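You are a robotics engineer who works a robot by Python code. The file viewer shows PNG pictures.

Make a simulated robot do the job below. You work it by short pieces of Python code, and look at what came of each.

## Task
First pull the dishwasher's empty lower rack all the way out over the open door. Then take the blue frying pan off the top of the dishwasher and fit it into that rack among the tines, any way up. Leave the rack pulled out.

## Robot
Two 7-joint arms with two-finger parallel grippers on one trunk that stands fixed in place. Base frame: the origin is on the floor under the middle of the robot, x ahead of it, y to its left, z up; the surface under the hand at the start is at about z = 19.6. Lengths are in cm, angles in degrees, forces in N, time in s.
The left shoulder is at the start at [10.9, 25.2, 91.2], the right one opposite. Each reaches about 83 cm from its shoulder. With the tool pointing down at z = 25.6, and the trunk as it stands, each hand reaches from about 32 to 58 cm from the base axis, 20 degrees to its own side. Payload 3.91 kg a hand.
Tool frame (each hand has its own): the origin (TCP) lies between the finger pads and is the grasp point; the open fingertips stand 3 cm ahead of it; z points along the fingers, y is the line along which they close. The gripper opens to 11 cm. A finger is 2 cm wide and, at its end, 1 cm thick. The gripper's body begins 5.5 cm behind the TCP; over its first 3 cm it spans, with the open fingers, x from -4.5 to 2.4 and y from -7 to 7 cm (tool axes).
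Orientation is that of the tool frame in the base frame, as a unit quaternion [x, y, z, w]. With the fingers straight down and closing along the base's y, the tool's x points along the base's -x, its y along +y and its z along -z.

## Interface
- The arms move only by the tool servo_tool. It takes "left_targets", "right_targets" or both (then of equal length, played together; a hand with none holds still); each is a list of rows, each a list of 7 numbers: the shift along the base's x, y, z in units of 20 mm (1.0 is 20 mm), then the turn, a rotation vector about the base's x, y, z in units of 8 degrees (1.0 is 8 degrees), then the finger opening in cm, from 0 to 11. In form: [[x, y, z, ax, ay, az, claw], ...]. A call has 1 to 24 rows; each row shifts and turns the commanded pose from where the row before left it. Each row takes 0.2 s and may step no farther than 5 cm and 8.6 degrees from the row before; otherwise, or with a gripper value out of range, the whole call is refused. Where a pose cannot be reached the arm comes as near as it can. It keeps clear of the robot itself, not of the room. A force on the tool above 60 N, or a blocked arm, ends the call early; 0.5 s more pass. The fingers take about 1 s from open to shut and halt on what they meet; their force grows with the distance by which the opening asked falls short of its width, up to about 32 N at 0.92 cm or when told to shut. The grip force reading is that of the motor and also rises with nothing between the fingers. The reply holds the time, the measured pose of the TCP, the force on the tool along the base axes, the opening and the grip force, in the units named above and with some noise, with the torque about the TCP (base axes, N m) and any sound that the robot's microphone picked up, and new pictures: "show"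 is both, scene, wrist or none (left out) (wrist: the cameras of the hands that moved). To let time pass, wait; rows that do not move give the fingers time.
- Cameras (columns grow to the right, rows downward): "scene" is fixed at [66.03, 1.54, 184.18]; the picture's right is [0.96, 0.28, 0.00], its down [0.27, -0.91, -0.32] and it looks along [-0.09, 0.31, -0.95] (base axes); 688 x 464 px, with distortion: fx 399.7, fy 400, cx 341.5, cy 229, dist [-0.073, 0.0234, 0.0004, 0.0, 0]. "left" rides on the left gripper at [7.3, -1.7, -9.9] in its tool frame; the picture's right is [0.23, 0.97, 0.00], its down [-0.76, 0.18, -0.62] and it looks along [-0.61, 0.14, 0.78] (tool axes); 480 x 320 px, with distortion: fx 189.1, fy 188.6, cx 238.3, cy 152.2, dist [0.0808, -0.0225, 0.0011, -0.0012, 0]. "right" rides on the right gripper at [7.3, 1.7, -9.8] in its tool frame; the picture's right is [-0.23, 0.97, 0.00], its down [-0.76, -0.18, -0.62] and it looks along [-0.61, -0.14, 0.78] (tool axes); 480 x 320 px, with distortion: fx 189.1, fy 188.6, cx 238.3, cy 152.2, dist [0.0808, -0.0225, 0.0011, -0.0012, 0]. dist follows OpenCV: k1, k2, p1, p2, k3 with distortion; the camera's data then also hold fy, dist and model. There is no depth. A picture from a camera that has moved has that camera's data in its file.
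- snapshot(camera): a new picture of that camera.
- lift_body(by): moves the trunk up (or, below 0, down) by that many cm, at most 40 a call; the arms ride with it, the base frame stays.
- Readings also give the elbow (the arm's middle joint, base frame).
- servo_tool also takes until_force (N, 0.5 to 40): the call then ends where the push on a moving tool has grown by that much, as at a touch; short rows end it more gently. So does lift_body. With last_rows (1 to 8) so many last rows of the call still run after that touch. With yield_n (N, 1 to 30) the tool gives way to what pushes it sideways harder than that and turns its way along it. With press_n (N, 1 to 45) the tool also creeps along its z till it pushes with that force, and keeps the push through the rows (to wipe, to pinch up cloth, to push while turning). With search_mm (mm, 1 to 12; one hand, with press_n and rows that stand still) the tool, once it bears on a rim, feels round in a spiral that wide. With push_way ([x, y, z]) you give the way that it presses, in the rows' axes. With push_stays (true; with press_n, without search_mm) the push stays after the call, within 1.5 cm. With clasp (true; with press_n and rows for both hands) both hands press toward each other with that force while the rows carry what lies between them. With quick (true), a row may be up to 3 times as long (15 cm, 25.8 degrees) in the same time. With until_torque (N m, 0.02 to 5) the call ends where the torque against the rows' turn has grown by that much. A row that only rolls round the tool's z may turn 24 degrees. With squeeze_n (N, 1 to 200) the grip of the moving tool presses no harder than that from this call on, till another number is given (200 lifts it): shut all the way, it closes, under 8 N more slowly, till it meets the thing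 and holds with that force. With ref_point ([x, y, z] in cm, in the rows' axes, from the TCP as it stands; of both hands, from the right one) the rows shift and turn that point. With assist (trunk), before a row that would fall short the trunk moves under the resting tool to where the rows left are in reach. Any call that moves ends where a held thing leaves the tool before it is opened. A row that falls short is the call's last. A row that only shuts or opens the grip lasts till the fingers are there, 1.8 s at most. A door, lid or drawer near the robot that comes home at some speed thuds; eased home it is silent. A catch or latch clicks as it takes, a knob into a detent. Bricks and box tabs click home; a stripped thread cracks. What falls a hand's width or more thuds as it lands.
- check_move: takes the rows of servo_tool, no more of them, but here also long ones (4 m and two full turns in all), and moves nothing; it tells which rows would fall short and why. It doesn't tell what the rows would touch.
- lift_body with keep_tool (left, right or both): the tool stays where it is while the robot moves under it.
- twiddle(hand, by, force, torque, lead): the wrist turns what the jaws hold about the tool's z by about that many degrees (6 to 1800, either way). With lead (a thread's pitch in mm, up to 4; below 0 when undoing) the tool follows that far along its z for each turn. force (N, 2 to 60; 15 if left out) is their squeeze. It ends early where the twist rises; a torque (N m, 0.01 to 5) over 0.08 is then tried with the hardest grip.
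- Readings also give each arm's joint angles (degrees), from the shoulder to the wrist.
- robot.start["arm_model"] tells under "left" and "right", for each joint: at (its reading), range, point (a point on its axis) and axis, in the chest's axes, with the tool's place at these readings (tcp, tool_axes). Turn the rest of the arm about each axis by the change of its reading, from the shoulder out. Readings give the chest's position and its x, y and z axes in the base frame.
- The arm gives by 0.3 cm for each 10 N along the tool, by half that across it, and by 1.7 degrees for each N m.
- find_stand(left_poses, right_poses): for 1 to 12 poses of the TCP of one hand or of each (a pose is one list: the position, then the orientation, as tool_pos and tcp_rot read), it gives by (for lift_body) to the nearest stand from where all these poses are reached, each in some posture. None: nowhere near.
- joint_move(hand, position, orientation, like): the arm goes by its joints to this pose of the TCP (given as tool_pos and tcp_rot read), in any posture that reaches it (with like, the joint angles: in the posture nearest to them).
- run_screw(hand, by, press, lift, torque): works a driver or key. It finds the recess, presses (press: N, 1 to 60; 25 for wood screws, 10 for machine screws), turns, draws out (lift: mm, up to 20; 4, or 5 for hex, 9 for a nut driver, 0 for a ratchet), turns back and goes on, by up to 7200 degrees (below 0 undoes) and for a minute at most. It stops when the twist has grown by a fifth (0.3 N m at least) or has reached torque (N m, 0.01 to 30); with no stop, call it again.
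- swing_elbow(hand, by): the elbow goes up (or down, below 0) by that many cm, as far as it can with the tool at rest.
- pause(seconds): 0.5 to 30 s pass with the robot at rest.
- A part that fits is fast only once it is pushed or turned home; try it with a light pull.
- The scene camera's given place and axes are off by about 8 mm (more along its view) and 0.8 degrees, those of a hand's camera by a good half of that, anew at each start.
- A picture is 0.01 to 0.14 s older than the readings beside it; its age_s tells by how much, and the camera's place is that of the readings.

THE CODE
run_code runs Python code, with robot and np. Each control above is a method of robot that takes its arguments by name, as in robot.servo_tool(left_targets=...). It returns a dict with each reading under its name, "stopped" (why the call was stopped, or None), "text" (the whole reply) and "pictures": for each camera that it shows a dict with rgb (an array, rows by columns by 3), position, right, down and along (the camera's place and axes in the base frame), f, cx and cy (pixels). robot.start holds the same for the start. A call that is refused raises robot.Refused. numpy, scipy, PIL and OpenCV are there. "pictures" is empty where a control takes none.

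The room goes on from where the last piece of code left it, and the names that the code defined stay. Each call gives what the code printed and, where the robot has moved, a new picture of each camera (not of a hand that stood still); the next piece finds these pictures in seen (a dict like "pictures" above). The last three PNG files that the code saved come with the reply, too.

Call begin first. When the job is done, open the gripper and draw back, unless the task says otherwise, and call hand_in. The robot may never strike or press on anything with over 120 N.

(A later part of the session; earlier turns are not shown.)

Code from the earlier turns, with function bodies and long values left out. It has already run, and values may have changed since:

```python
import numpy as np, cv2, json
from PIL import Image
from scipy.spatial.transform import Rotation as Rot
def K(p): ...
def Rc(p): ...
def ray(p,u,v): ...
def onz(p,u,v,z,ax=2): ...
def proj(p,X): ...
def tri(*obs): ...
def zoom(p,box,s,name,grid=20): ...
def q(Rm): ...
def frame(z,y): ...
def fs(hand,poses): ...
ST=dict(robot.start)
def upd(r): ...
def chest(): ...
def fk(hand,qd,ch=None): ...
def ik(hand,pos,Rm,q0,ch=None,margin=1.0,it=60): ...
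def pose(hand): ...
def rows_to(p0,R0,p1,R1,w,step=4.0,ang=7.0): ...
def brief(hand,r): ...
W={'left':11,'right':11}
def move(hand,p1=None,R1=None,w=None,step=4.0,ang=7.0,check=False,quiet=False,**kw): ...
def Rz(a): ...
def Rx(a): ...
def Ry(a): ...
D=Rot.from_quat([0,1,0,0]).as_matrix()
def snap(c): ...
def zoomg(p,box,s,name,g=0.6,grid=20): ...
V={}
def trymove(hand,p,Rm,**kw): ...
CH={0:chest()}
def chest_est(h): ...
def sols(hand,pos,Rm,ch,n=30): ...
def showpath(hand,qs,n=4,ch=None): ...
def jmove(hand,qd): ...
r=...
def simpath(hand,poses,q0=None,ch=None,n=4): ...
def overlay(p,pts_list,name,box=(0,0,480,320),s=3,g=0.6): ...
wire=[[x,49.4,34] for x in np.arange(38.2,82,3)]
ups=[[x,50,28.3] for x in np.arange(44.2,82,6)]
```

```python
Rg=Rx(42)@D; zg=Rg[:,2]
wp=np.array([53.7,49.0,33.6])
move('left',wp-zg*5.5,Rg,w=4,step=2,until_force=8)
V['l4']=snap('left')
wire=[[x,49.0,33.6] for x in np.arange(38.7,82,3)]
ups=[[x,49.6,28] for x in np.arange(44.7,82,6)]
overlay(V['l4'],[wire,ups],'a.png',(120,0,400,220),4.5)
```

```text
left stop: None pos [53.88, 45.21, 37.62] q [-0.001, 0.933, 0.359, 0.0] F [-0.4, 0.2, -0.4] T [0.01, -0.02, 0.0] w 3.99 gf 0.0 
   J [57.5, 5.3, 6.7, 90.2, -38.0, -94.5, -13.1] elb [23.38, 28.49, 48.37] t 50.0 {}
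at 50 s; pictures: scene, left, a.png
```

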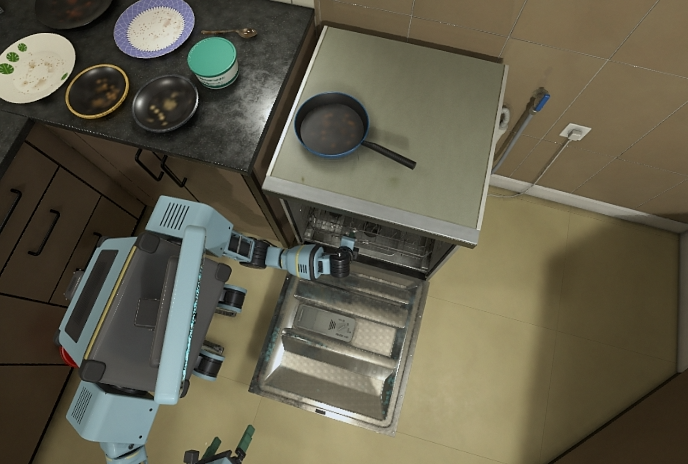

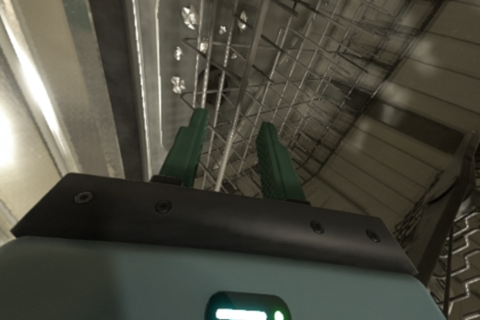

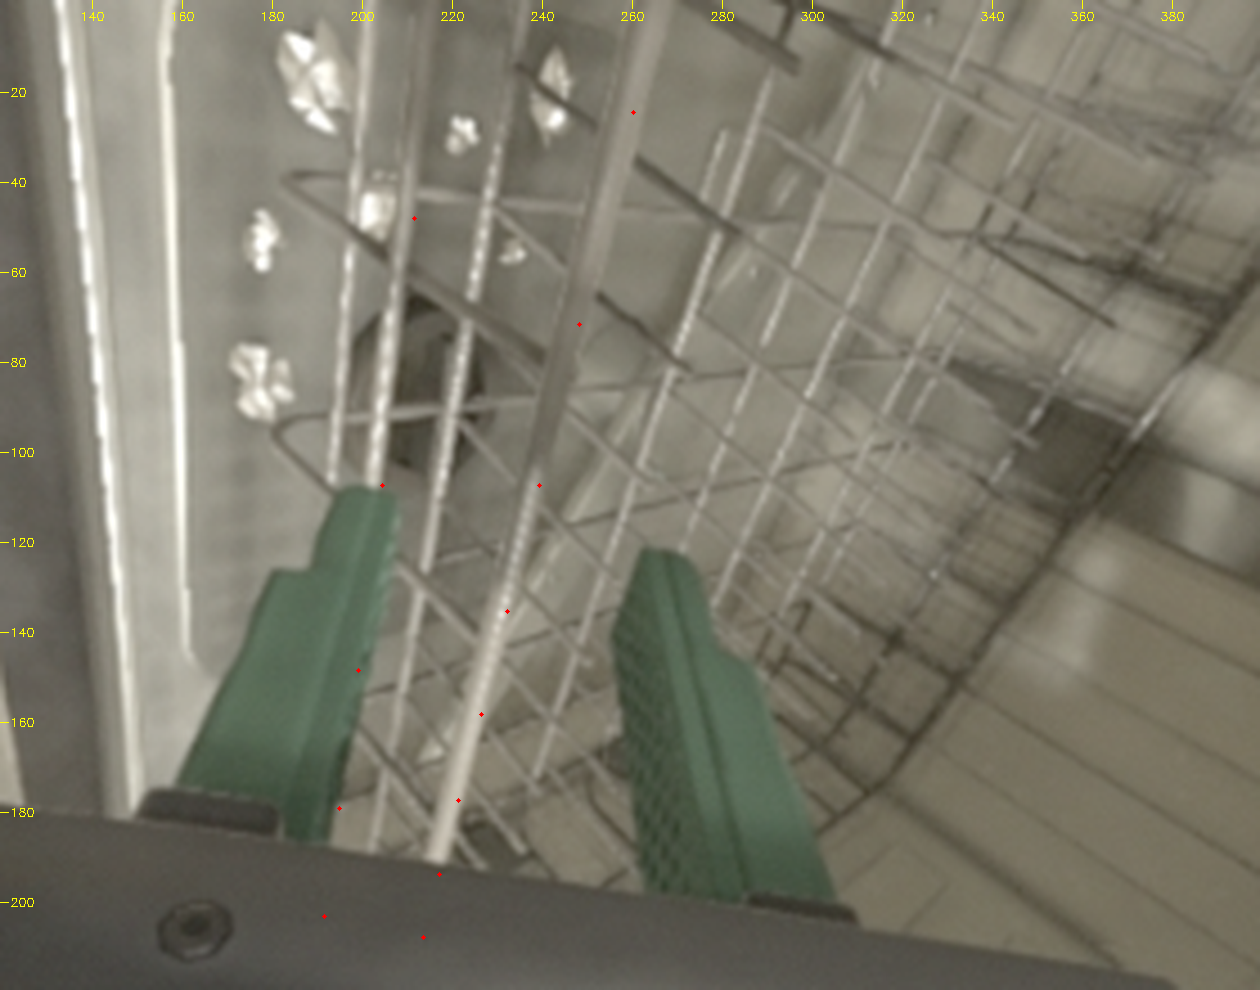

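```python
wp=np.array([54.2,48.9,33.5])
r=move('left',wp-zg*0.5,Rg,w=3.6,step=1.5,until_force=6)
if not r['stopped']:
    W['left']=0
    r=upd(robot.servo_tool(left_targets=[[0,0,0,0,0,0,0]]*4));brief('left',r)
```

```text
left stop: None pos [54.02, 48.61, 33.71] q [-0.001, 0.933, 0.359, -0.001] F [-0.3, 0.3, -0.9] T [0.02, 0.03, -0.01] w 3.58 gf 0.1 
   J [58.3, 7.9, 8.9, 81.1, -35.6, -86.7, -10.3] elb [23.95, 30.27, 48.67] t 52.5 {}
left stop: None pos [54.06, 48.68, 33.95] q [-0.001, 0.933, 0.36, 0.0] F [-1.0, 2.2, 2.8] T [0.02, 0.0, 0.02] w 0.5 gf 32.3 
   J [58.3, 8.0, 8.9, 81.3, -35.6, -86.7, -10.4] elb [23.8, 30.47, 48.68] t 53.9 {}
at 54 s; pictures: scene, left
```

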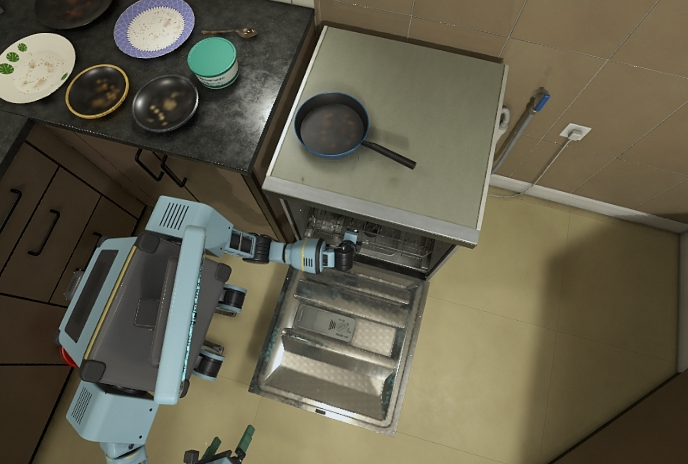

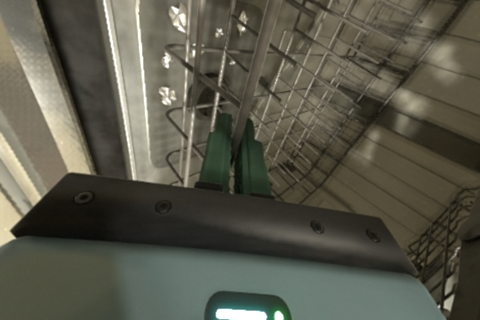

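```python
def rows(hand,d,rv=(0,0,0),n=1,w=None,quiet=False,**kw):
    if w is None:w=W[hand]
    W[hand]=w
    row=list(map(float,np.r_[np.array(d)/n/2,np.array(rv)/n/8,w]))
    r=upd(robot.servo_tool(**{hand+'_targets':[row]*n},**kw))
    if not quiet or r['stopped']: brief(hand,r)
    return r
r=rows('left',[0,-3,0],n=4,until_force=20)
if not r['stopped']: r=rows('left',[0,-7,0],n=7,until_force=20)
print(r['text'])
```

```text
left stop: None pos [54.08, 45.81, 34.0] q [-0.001, 0.933, 0.36, 0.0] F [-0.6, 3.2, 2.4] T [-0.01, -0.01, -0.01] w 0.5 gf 32.3 
   J [57.8, 5.5, 7.0, 82.9, -37.8, -88.7, -9.0] elb [23.74, 28.52, 48.24] t 55.6 {}
left stop: None pos [54.16, 38.7, 34.05] q [-0.001, 0.933, 0.361, 0.0] F [2.6, 2.3, 4.2] T [0.05, 0.09, 0.04] w 0.5 gf 32.4 
   J [57.1, -0.7, 2.0, 84.7, -43.3, -92.8, -5.1] elb [23.41, 24.83, 48.09] t 58.8 {}
clock: 58.8
left_tool_pos: [54.16, 38.7, 34.05]
left_tcp_rot: [-0.001, 0.933, 0.361, 0.0]
left_contact_force: [2.6, 2.3, 4.2]
left_ft_torque: [0.05, 0.09, 0.04]
left_width: 0.5
left_finger_force: 32.4
left_joint angles: [57.1, -0.7, 2.0, 84.7, -43.3, -92.8, -5.1]
left_elbow: [23.41, 24.83, 48.09]
right_tool_pos: [42.02, -24.68, 75.16]
right_tcp_rot: [0.36, 0.868, 0.316, -0.131]
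right_contact_force: [0.6, 0.4, -0.3]
right_ft_torque: [0.0, -0.01, 0.06]
right_width: 11.0
right_finger_force: 0.0
right_joint angles: [84.2, 59.8, -5.2, 131.6, -63.1, 97.2, -69.9]
right_elbow: [26.72, -53.58, 68.43]
left joints allow a turn about the tool's z of: [230.0, -120.0]
trunk travel left (down, up): [-7.3, 44.1]
chest position: [12.74, 0.11, 81.64]
chest axes: [[0.6921, 0.0001, -0.7218], [0.0, 1.0, 0.0002], [0.7218, -0.0001, 0.6921]]
at 59 s; pictures: scene, left
```

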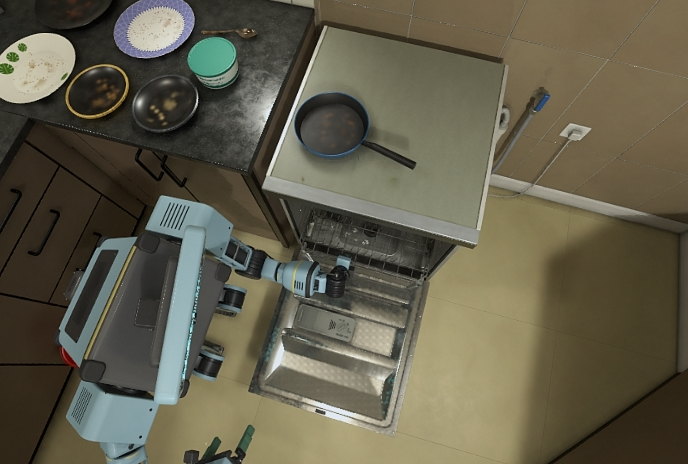

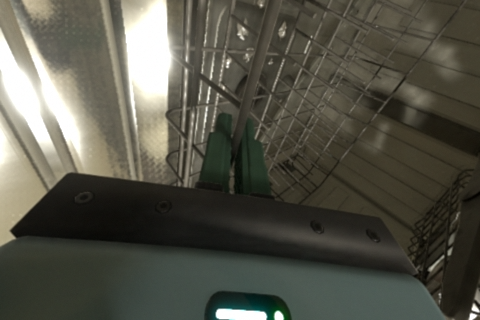

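```python
def pull(dy,rx,n):
    p,Rr=pose('left');F=np.array(ST['left_contact_force'])
    dx=np.clip(F[0]*0.04,-.4,.4);dz=np.clip(F[2]*0.04,-.4,.4)
    return rows('left',[dx,dy,dz],[rx,0,0],n=n,until_force=15,ref_point=(Rr[:,2]*0.5).tolist())
for i in range(3):
    r=pull(-7,-10,7)
    if r['stopped'] or np.linalg.norm(r['left_contact_force'])>15:break
```

```text
left stop: None pos [54.21, 31.73, 33.99] q [-0.001, 0.961, 0.278, -0.002] F [0.2, 0.4, -2.2] T [0.07, -0.02, 0.01] w 0.51 gf 32.6 
   J [57.4, -7.1, 1.7, 87.7, -40.0, -96.8, -5.9] elb [23.58, 21.33, 48.29] t 62.0 {}
left stop: None pos [54.09, 24.72, 33.94] q [0.0, 0.981, 0.193, -0.002] F [-1.3, 2.1, -1.0] T [0.06, 0.06, 0.02] w 0.51 gf 32.1 
   J [57.7, -13.6, 1.7, 88.9, -36.4, -99.0, -5.1] elb [23.25, 17.37, 49.17] t 65.2 {}
left stop: None pos [54.06, 17.97, 33.98] q [0.0, 0.994, 0.108, -0.002] F [-1.2, 3.1, -0.1] T [0.07, 0.15, -0.02] w 0.51 gf 32.0 
   J [58.2, -14.9, -3.1, 88.5, -26.8, -102.1, 1.0] elb [23.86, 16.43, 49.23] t 68.5 {}
at 69 s; pictures: scene, left
```

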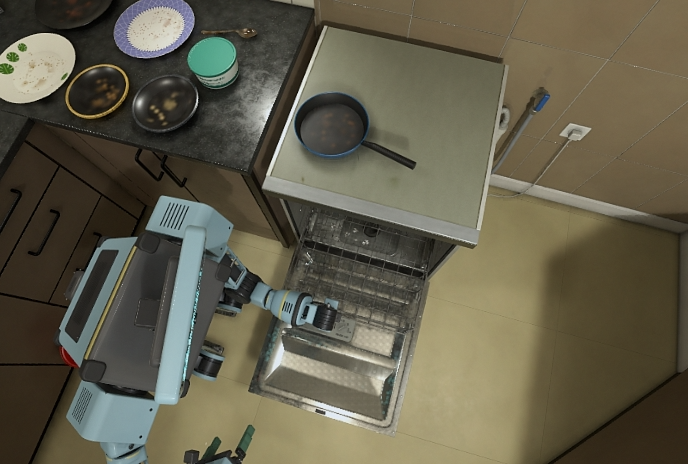

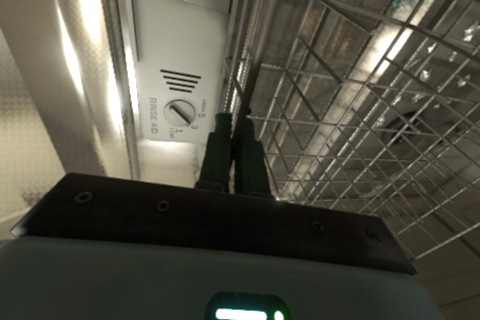

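```python
for y,t in((-4,-12),(-10,-20),(-14,-25)):
    move('left',[54,y,34],Rx(t)@D,check=True,step=2)
for i in range(2):
    r=pull(-6.5,-8,7)
    if r['stopped'] or np.linalg.norm(r['left_contact_force'])>15:break
```

```text
every row is in reach
every row is in reach
every row is in reach
left stop: None pos [54.07, 11.45, 33.92] q [-0.001, 0.999, 0.039, -0.002] F [1.2, 3.5, -1.0] T [0.04, 0.08, 0.02] w 0.51 gf 31.5 
   J [59.5, -13.4, -11.3, 86.2, -14.7, -103.0, 11.2] elb [24.47, 17.04, 49.35] t 71.6 {}
left stop: None pos [54.2, 5.07, 33.82] q [0.0, 0.999, -0.032, -0.002] F [-3.0, 3.2, 1.1] T [0.03, -0.03, 0.0] w 0.5 gf 32.0 
   J [61.8, -12.6, -18.4, 82.5, -3.1, -100.2, 20.6] elb [25.41, 17.06, 49.98] t 74.7 {}
at 75 s; pictures: scene, left
```

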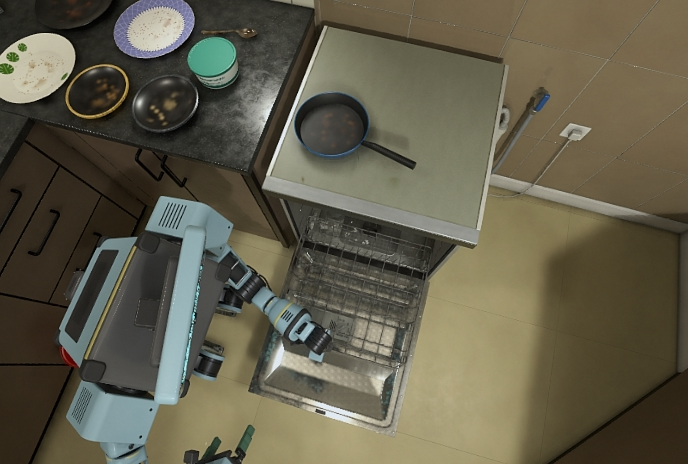

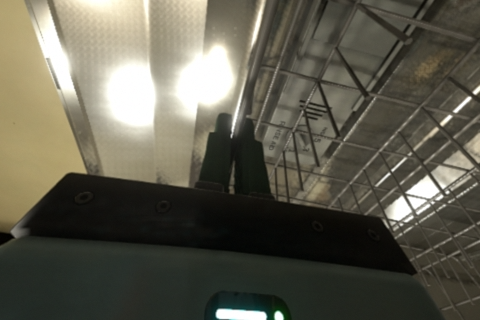

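```python
def pull2(dy,rx,n,uf=8):
    p,Rr=pose('left');F=np.array(ST['left_contact_force'])
    dx=np.clip(F[0]*0.03,-.3,.3);dz=np.clip(F[2]*0.03,-.3,.3)
    return rows('left',[dx,dy,dz],[rx,0,0],n=n,until_force=uf,ref_point=(Rr[:,2]*0.5).tolist())
for i in range(3):
    r=pull2(-3.5,-3,10)
    if r['stopped'] or np.linalg.norm(r['left_contact_force'])>10:break
print(r['text'])
```

```text
left stop: None pos [54.13, 1.55, 34.11] q [-0.001, 0.998, -0.058, -0.002] F [3.1, 2.9, 2.1] T [-0.01, -0.12, -0.02] w 0.5 gf 31.9 
   J [64.2, -11.2, -24.6, 79.5, 3.7, -97.6, 27.4] elb [26.77, 17.51, 50.25] t 77.2 {}
left stop: None pos [54.14, -2.0, 33.94] q [0.0, 0.996, -0.084, -0.001] F [-0.1, 1.3, -1.9] T [0.08, 0.03, -0.04] w 0.51 gf 31.4 
   J [65.9, -12.6, -27.4, 76.1, 6.8, -94.5, 30.7] elb [27.35, 16.54, 50.92] t 79.6 {}
left stop: None pos [54.1, -5.48, 34.01] q [0.0, 0.994, -0.109, -0.001] F [-1.6, 2.9, -0.1] T [0.06, 0.03, -0.01] w 0.5 gf 32.2 
   J [68.6, -13.6, -31.5, 71.3, 11.2, -90.3, 34.8] elb [29.1, 16.13, 51.58] t 82.0 {}
clock: 82.0
left_tool_pos: [54.1, -5.48, 34.01]
left_tcp_rot: [0.0, 0.994, -0.109, -0.001]
left_contact_force: [-1.6, 2.9, -0.1]
left_ft_torque: [0.06, 0.03, -0.01]
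left_width: 0.5
left_finger_force: 32.2
left_joint angles: [68.6, -13.6, -31.5, 71.3, 11.2, -90.3, 34.8]
left_elbow: [29.1, 16.13, 51.58]
right_tool_pos: [42.03, -24.67, 75.15]
right_tcp_rot: [0.359, 0.868, 0.317, -0.13]
right_contact_force: [-0.7, 0.0, -0.3]
right_ft_torque: [0.01, -0.01, 0.01]
right_width: 11.0
right_finger_force: 0.0
right_joint angles: [84.2, 59.8, -5.2, 131.6, -63.1, 97.2, -69.9]
right_elbow: [27.01, -53.92, 68.73]
left joints allow a turn about the tool's z of: [240.0, -20.0]
trunk travel left (down, up): [-7.3, 44.1]
chest position: [12.62, 0.01, 81.65]
chest axes: [[0.6921, 0.0, -0.7218], [0.0, 1.0, 0.0], [0.7218, 0.0, 0.6921]]
at 82 s; pictures: scene, left
```

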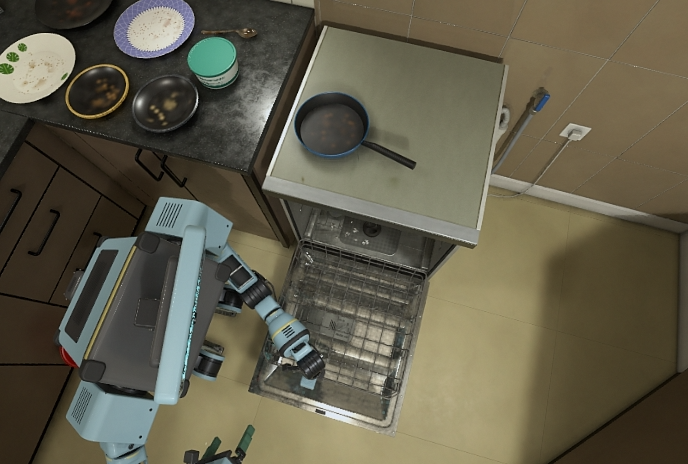

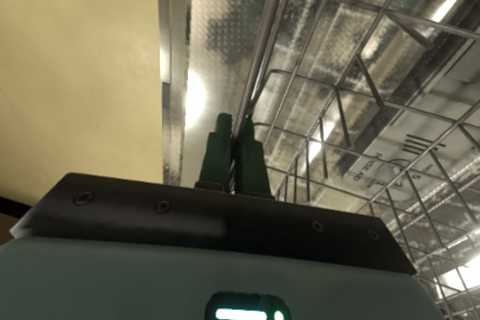

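```python
for i in range(3):
    r=pull2(-2,-1.5,8)
    if r['stopped'] or np.linalg.norm(r['left_contact_force'])>8:break
S2=snap('scene');zoomg(S2,(230,200,450,450),5,'a.png',g=0.8)
```

```text
left stop: stopped in row 8 (left hand): the force on the tool changed by as much as was asked; the commanded pose now lies on the row's line, as far along as the tool got pos [54.11, -6.84, 33.9] q [0.0, 0.993, -0.122, -0.001] F [-0.1, 1.4, -0.1] T [-0.02, -0.04, -0.02] w 0.5 gf 32.1 
   J [70.1, -13.1, -34.3, 69.6, 14.5, -88.2, 37.1] elb [29.28, 16.11, 52.05] t 84.2 {}
at 84 s; pictures: scene, left, a.png
```

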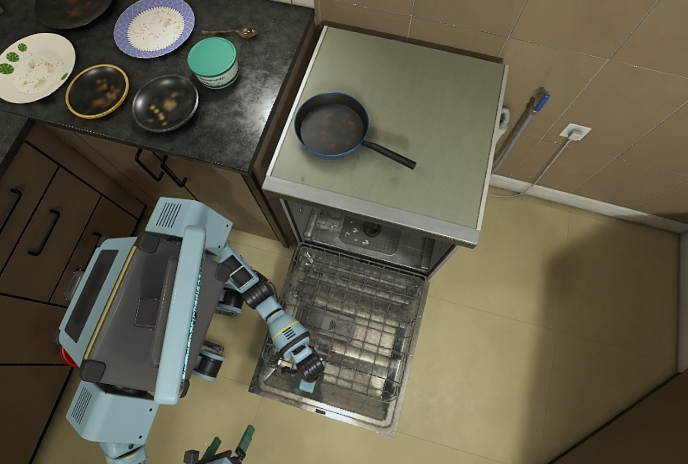

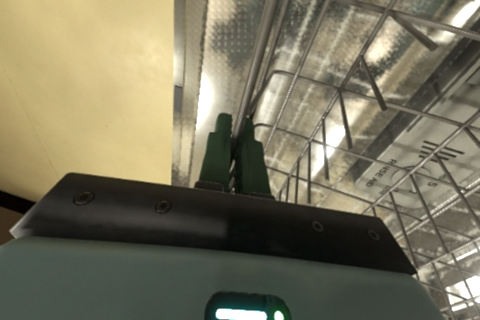

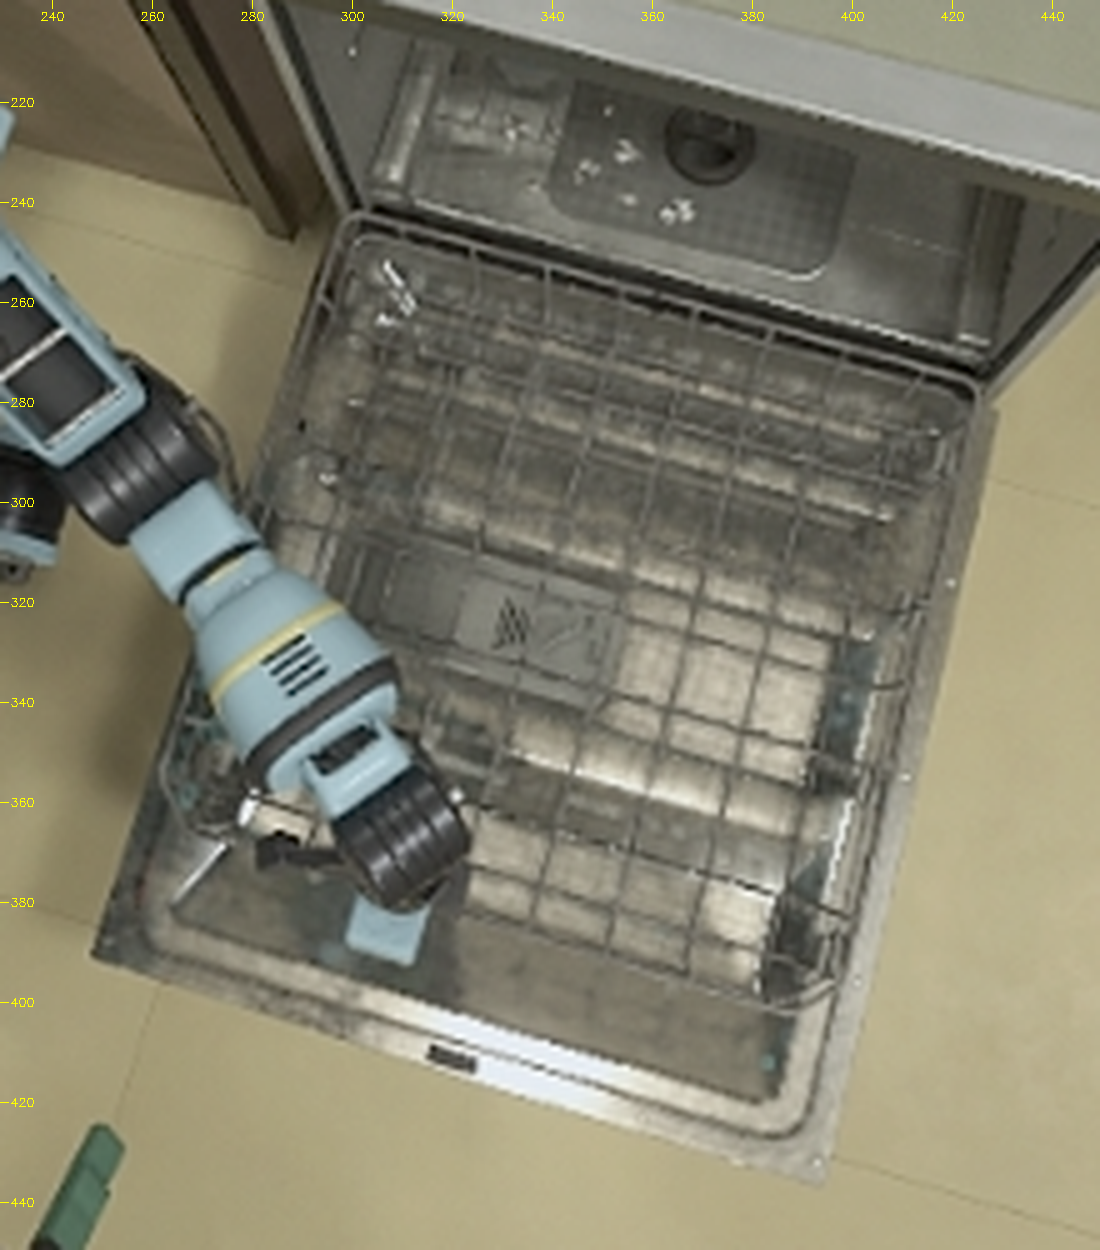

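```python
r=rows('left',[0,-1.2,0],n=8,until_force=12)
r=upd(robot.pause(seconds=0.5));brief('left',r)
```

```text
left stop: stopped in row 5 (left hand): the force on the tool changed by as much as was asked; the commanded pose now lies on the row's line, as far along as the tool got pos [54.11, -6.84, 33.9] q [0.0, 0.992, -0.123, -0.002] F [0.0, 1.0, 0.8] T [0.01, 0.03, 0.01] w 0.5 gf 31.7 
   J [70.0, -13.1, -34.1, 69.7, 14.6, -88.1, 37.0] elb [29.45, 15.95, 51.9] t 85.7 {}
left stop: None pos [54.11, -6.84, 33.9] q [0.0, 0.992, -0.123, -0.002] F [-0.4, 1.1, -0.1] T [-0.03, -0.03, -0.02] w 0.5 gf 31.3 
   J [70.0, -13.1, -34.1, 69.7, 14.6, -88.1, 37.0] elb [29.45, 15.95, 51.9] t 86.2 {}
at 86 s; pictures: scene
```

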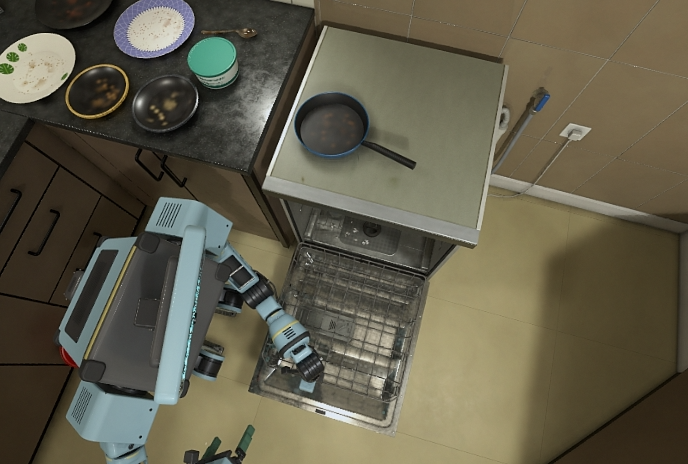

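```python
r=rows('left',[0,0,0],n=3,w=3.5)
p,Rr=pose('left')
r=move('left',p-Rr[:,2]*7,step=2,until_force=6)
r=move('left',[54,3,48],D,w=11)
V['k1']=snap('left');zoomg(V['k1'],(0,0,480,220),3,'a.png',g=0.8)
```

```text
left stop: None pos [54.11, -6.85, 33.9] q [0.0, 0.992, -0.123, -0.002] F [-0.1, 0.1, 0.4] T [0.0, 0.0, 0.02] w 3.5 gf 0.0 
   J [70.0, -13.1, -34.1, 69.7, 14.6, -88.1, 37.0] elb [29.45, 15.95, 51.9] t 87.1 {}
left stop: None pos [54.1, -5.11, 40.66] q [0.0, 0.992, -0.123, -0.001] F [-0.1, 0.1, -0.1] T [0.0, 0.0, 0.03] w 3.5 gf 0.1 
   J [71.6, -10.0, -34.9, 82.6, 18.5, -99.8, 40.8] elb [30.06, 17.62, 51.86] t 90.4 {}
left stop: None pos [54.18, 3.12, 48.04] q [-0.001, 1.0, 0.0, 0.002] F [0.7, -0.3, 0.4] T [0.03, 0.01, 0.0] w 10.99 gf 0.2 
   J [86.2, 5.9, -49.4, 95.2, 36.4, -115.1, 57.3] elb [37.24, 26.27, 55.94] t 91.4 {}
at 91 s; pictures: scene, left, a.png
```

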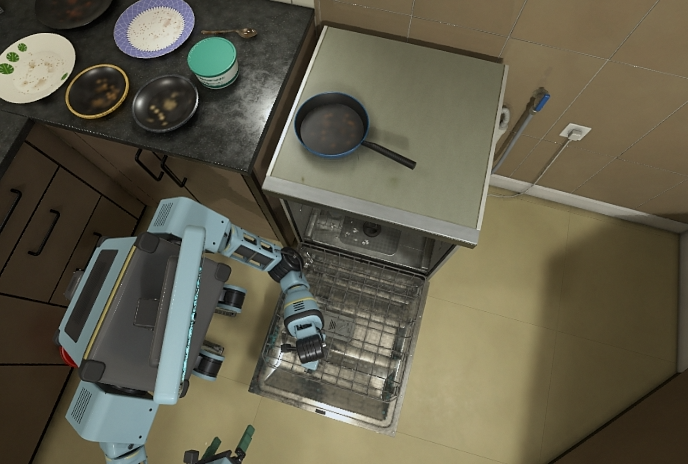

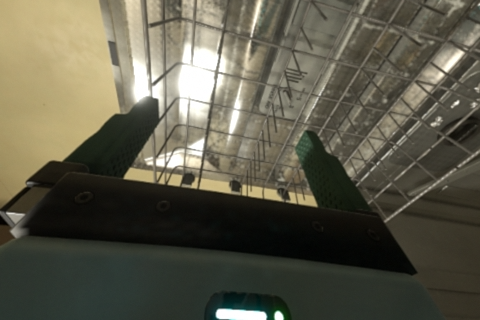

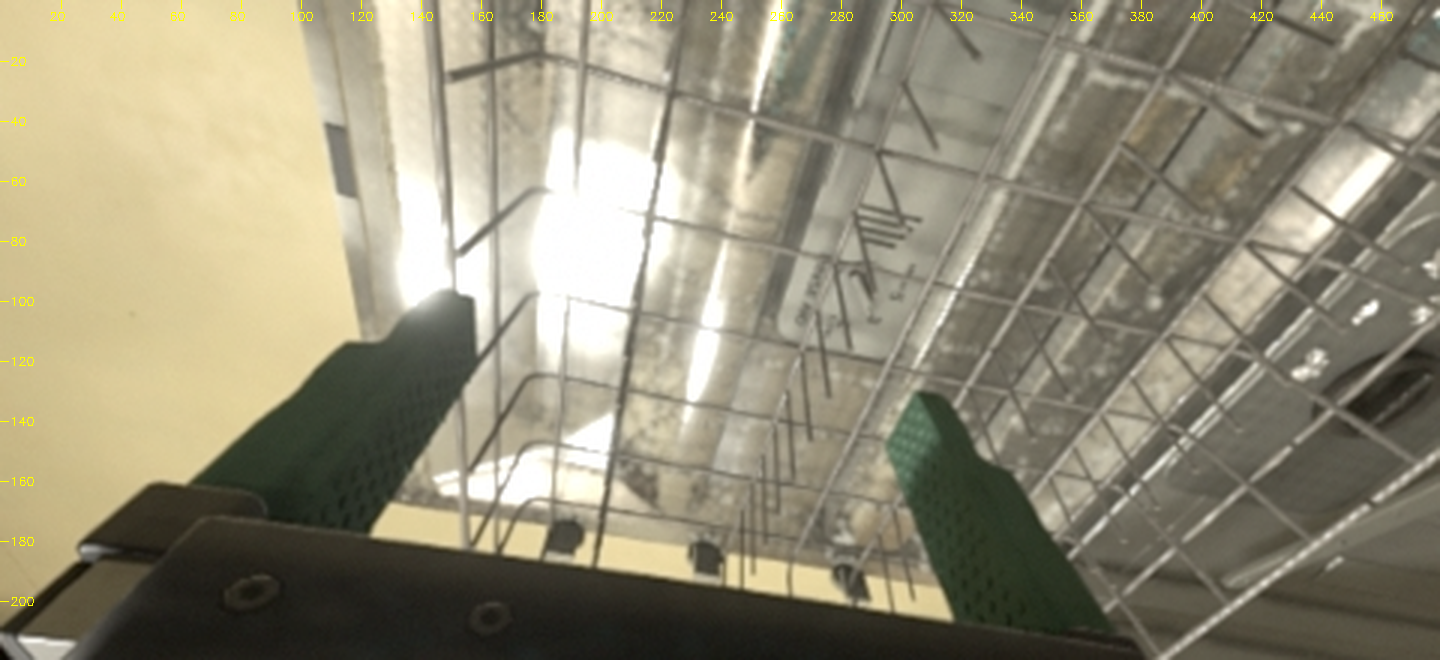

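```python
r=upd(robot.lift_body(by=10));brief('left',r)
trymove('left',[47,14,52],Ry(8)@D)
V['k2']=snap('left');zoomg(V['k2'],(0,0,480,220),3,'a.png',g=0.8)
```

```text
left stop: None pos [54.02, 2.97, 58.21] q [0.001, 1.0, 0.0, 0.0] F [-0.3, -0.2, 0.7] T [0.04, -0.04, -0.02] w 10.99 gf 0.0 
   J [78.4, -0.4, -41.0, 87.1, 26.2, -115.1, 46.3] elb [32.99, 23.08, 66.46] t 93.2 {}
every row is in reach
left stop: None pos [46.87, 13.9, 52.09] q [0.001, 0.998, 0.0, -0.069] F [-0.2, -0.6, -0.1] T [0.0, 0.0, 0.01] w 10.99 gf 0.1 
   J [73.4, 24.4, -50.5, 101.7, 47.7, -108.0, 54.2] elb [29.34, 37.05, 65.84] t 94.5 {}
at 94 s; pictures: scene, right, left, a.png
```

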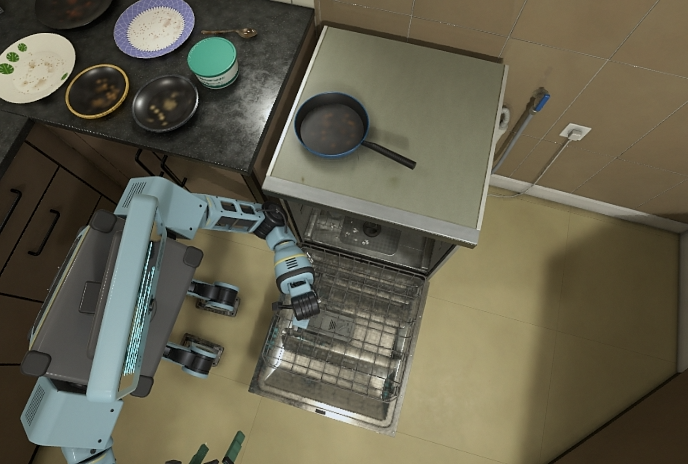

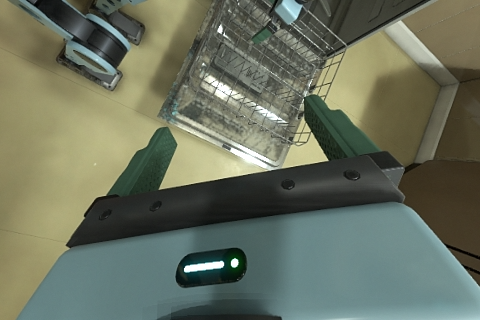

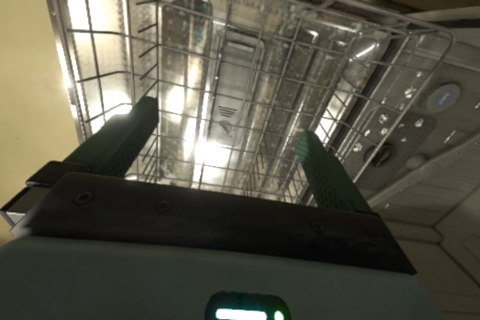

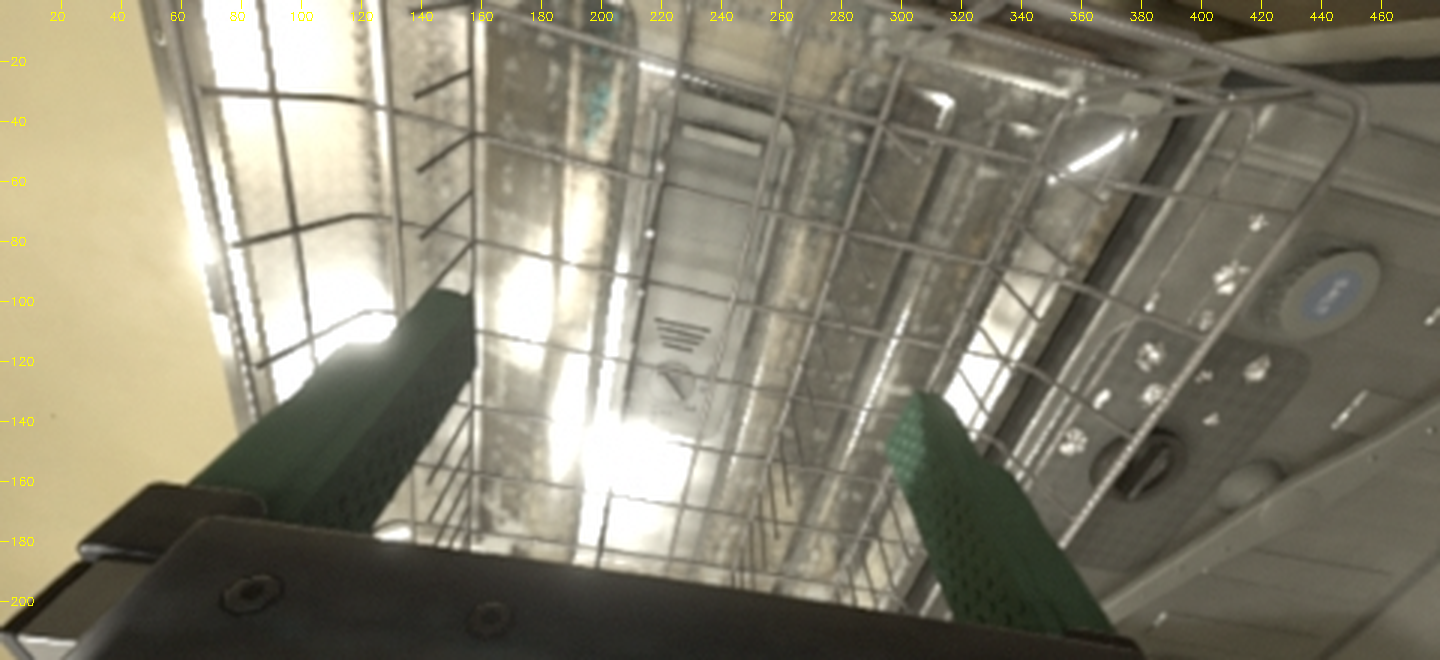

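```python
r=upd(robot.swing_elbow(hand='left',by=-3));brief('left',r)
move('left',[54,11,52],Ry(-12)@D)
r=upd(robot.swing_elbow(hand='left',by=-5));brief('left',r)
move('left',[60,14,62],Ry(-42)@D)
```

```text
left stop: None pos [46.89, 13.91, 52.14] q [0.001, 0.998, -0.001, -0.069] F [-0.7, 0.3, -0.8] T [-0.01, 0.01, -0.03] w 10.99 gf 0.1 
   J [66.9, 18.4, -40.4, 101.6, 38.4, -114.4, 47.0] elb [27.32, 33.71, 63.35] t 95.3 {}
left stop: None pos [54.1, 11.21, 51.8] q [0.001, 0.995, -0.001, 0.104] F [-0.6, -0.3, -0.7] T [0.02, -0.01, 0.0] w 10.99 gf 0.0 
   J [72.0, 18.0, -47.9, 97.7, 26.7, -97.4, 48.3] elb [29.25, 33.57, 64.78] t 96.2 {}
left stop: None pos [54.05, 11.25, 51.8] q [0.001, 0.995, -0.003, 0.104] F [0.1, 0.3, 0.2] T [0.0, 0.0, 0.02] w 10.99 gf 0.1 
   J [61.4, 5.3, -30.0, 98.0, 9.5, -102.9, 31.3] elb [25.09, 26.76, 61.4] t 97.4 {}
left stop: None pos [59.99, 13.83, 61.9] q [-0.002, 0.934, 0.004, 0.357] F [-0.3, -1.2, 0.2] T [0.03, 0.0, 0.01] w 10.99 gf 0.0 
   J [62.5, 11.0, -30.6, 111.4, -1.5, -89.0, 32.4] elb [25.43, 29.97, 61.65] t 98.8 {}
at 99 s; pictures: scene, left
```

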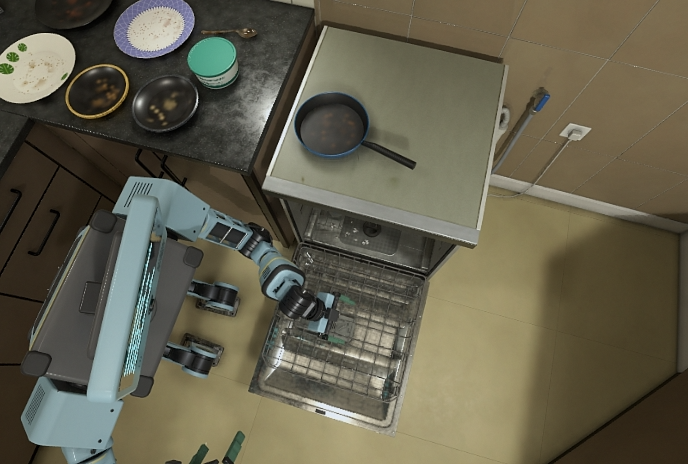

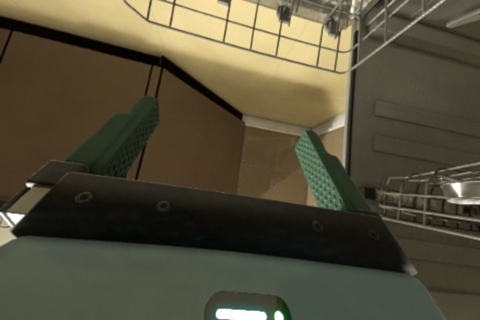

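```python
BOX={'counter':([-60,40,0],[27,105,87]),'dishes':([-60,47,0],[20,105,97]),'dw':([30,43,0],[90,100,84]),'top':([30,38.5,79],[90,100,84.5]),'rack':([33,-7,0],[85,43,34.5])}
def bdist(p,b): return float(np.linalg.norm(np.maximum(0,np.maximum(np.array(b[0])-p,p-np.array(b[1])))))
def clearance(hand,qq=None,ch=None):
    qq=ST[hand+'_joint angles'] if qq is None else qq
    p,Rr,pts,_=fk(hand,qq,ch);best=(1e9,None)
    segs=[(pts[1],pts[3],5.5,'upper'),(pts[3],pts[4],5.5,'elbow'),(pts[4],pts[5],6.5,'fore'),(pts[5],pts[6],4.5,'wrist')]
    for a,b,rad,nm in segs:
        for s in np.linspace(0,1,6):
            for k,bx in BOX.items():
                d=bdist(a+(b-a)*s,bx)-rad
                if d<best[0]:best=(round(d,1),nm+'/'+k)
    return best
def gmove(hand,p1,R1=None,w=None,chunk=7,cang=14,minc=3.0,**kw):
    p0,R0=pose(hand);R1=R0 if R1 is None else R1;p1=np.array(p1,float)
    rv=Rot.from_matrix(R1@R0.T).as_rotvec()
    n=max(1,int(np.ceil(max(np.linalg.norm(p1-p0)/chunk,np.degrees(np.linalg.norm(rv))/cang))))
    c_prev=clearance(hand)[0]
    for s in np.linspace(0,1,n+1)[1:]:
        pt=p0+(p1-p0)*s
        r=move(hand,pt,Rot.from_rotvec(rv*s).as_matrix()@R0,w=w,quiet=True,**kw)
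        c=clearance(hand)
        if r['stopped']: return False
        if np.linalg.norm(np.array(r[hand+'_tool_pos'])-pt)>1.5: print('SHORT',pt,r['text']);return False
        if c[0]<minc and c[0]<c_prev and s<1: print('CLEARANCE',c);brief(hand,r);return False
        c_prev=c[0]
    brief(hand,r);print('   clear',c);return True
print(clearance('left',[73.4, 24.4, -50.5, 101.7, 47.7, -108.0, 54.2]),clearance('left'))
r=upd(robot.swing_elbow(hand='left',by=-2));brief('left',r)
gmove('left',[70,20,88],Ry(-75)@D)
```

```text
(-1.5, 'elbow/counter') (4.5, 'elbow/counter')
left stop: None pos [60.15, 13.73, 61.93] q [-0.001, 0.934, 0.002, 0.357] F [0.4, 0.4, -0.2] T [0.0, -0.01, 0.02] w 10.99 gf 0.0 
   J [56.5, -2.1, -18.9, 111.2, -10.3, -87.4, 16.9] elb [23.07, 23.0, 59.88] t 99.7 {}
left stop: None pos [70.08, 20.04, 88.07] q [0.002, 0.793, 0.0, 0.609] F [0.5, 0.3, -0.4] T [-0.04, -0.01, 0.01] w 10.99 gf 0.1 
   J [81.1, 1.7, -10.4, 111.0, -4.5, -76.9, 10.3] elb [34.67, 25.78, 67.97] t 104.1 {}
   clear (8.5, 'upper/top')
at 104 s; pictures: scene, left
```

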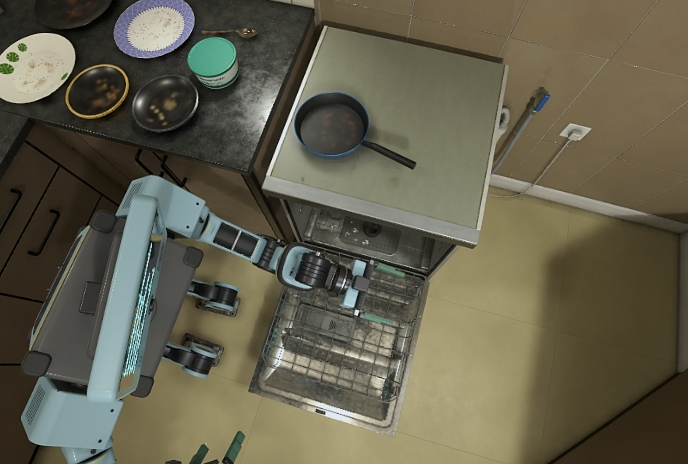

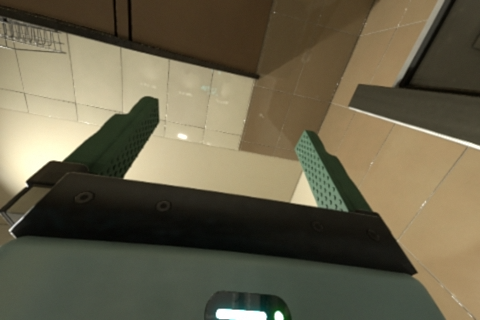

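```python
trymove('right',[52,-8,52],Rx(72)@Rz(-90)@D)
V['k3']=snap('right');zoomg(V['k3'],(0,0,480,220),3,'a.png',g=0.8)
```

```text
every row is in reach
right stop: None pos [52.09, -7.97, 51.87] q [0.574, 0.571, 0.415, -0.415] F [-0.3, -0.4, -0.9] T [0.0, 0.01, 0.02] w 11.0 gf 0.1 
   J [58.7, 21.2, -28.2, 79.5, -81.5, 68.5, -85.9] elb [22.96, -36.1, 62.21] t 106.5 {}
at 106 s; pictures: scene, right, a.png
```

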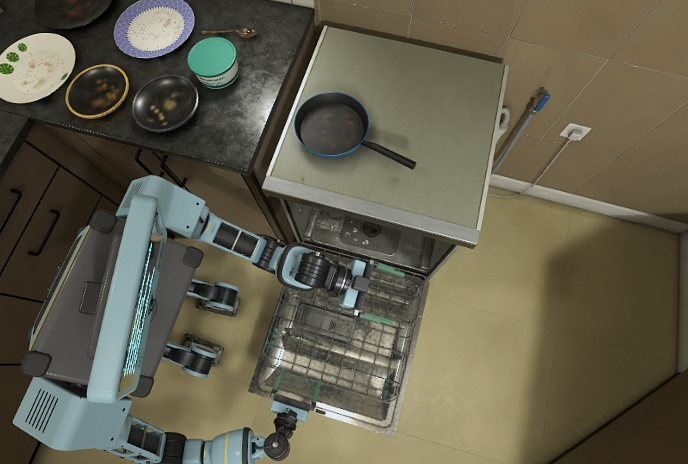

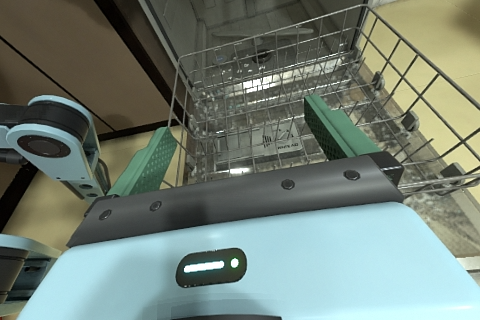

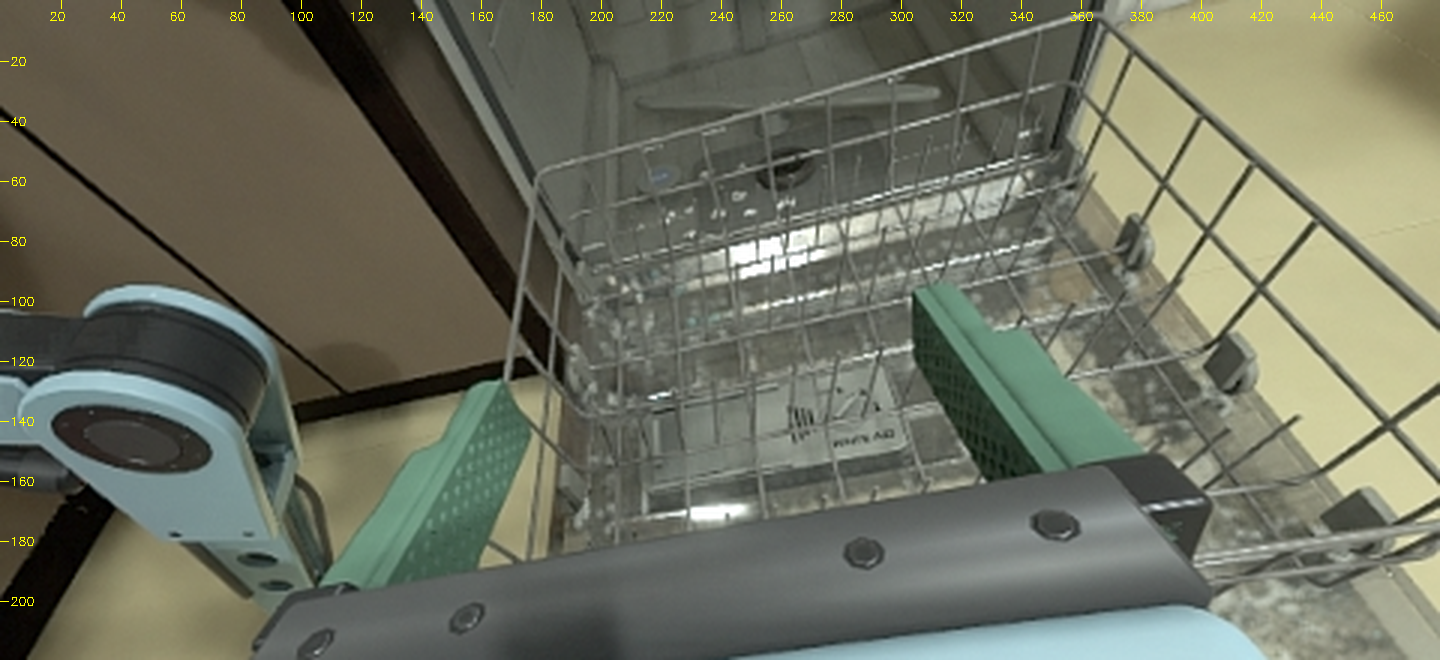

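```python
trymove('right',[56,-4,41],Rx(75)@Rz(-90)@D)
V['k4']=snap('right');zoomg(V['k4'],(100,0,480,200),3.7,'a.png',g=0.8)
trymove('right',[50,4,43],Rz(-35)@Rx(70)@Rz(-90)@D)
V['k5']=snap('right');zoomg(V['k5'],(0,0,480,200),3,'b.png',g=0.8)
```

```text
every row is in reach
right stop: None pos [55.96, -4.15, 41.22] q [0.559, 0.564, 0.43, -0.43] F [0.2, -0.4, 0.0] T [-0.01, -0.02, -0.01] w 11.0 gf 0.0 
   J [75.3, 3.0, -27.8, 24.1, -76.2, 73.8, -121.4] elb [32.19, -25.57, 65.38] t 107.8 {}
every row is in reach
right stop: None pos [49.86, 3.99, 42.95] q [0.728, 0.375, 0.51, -0.264] F [-0.3, 0.2, 0.5] T [0.04, -0.01, -0.01] w 11.0 gf 0.1 
   J [41.8, 3.9, -32.3, 80.7, -111.9, 24.2, -70.0] elb [13.83, -26.02, 57.66] t 109.7 {}
at 110 s; pictures: scene, right, a.png, b.png
```

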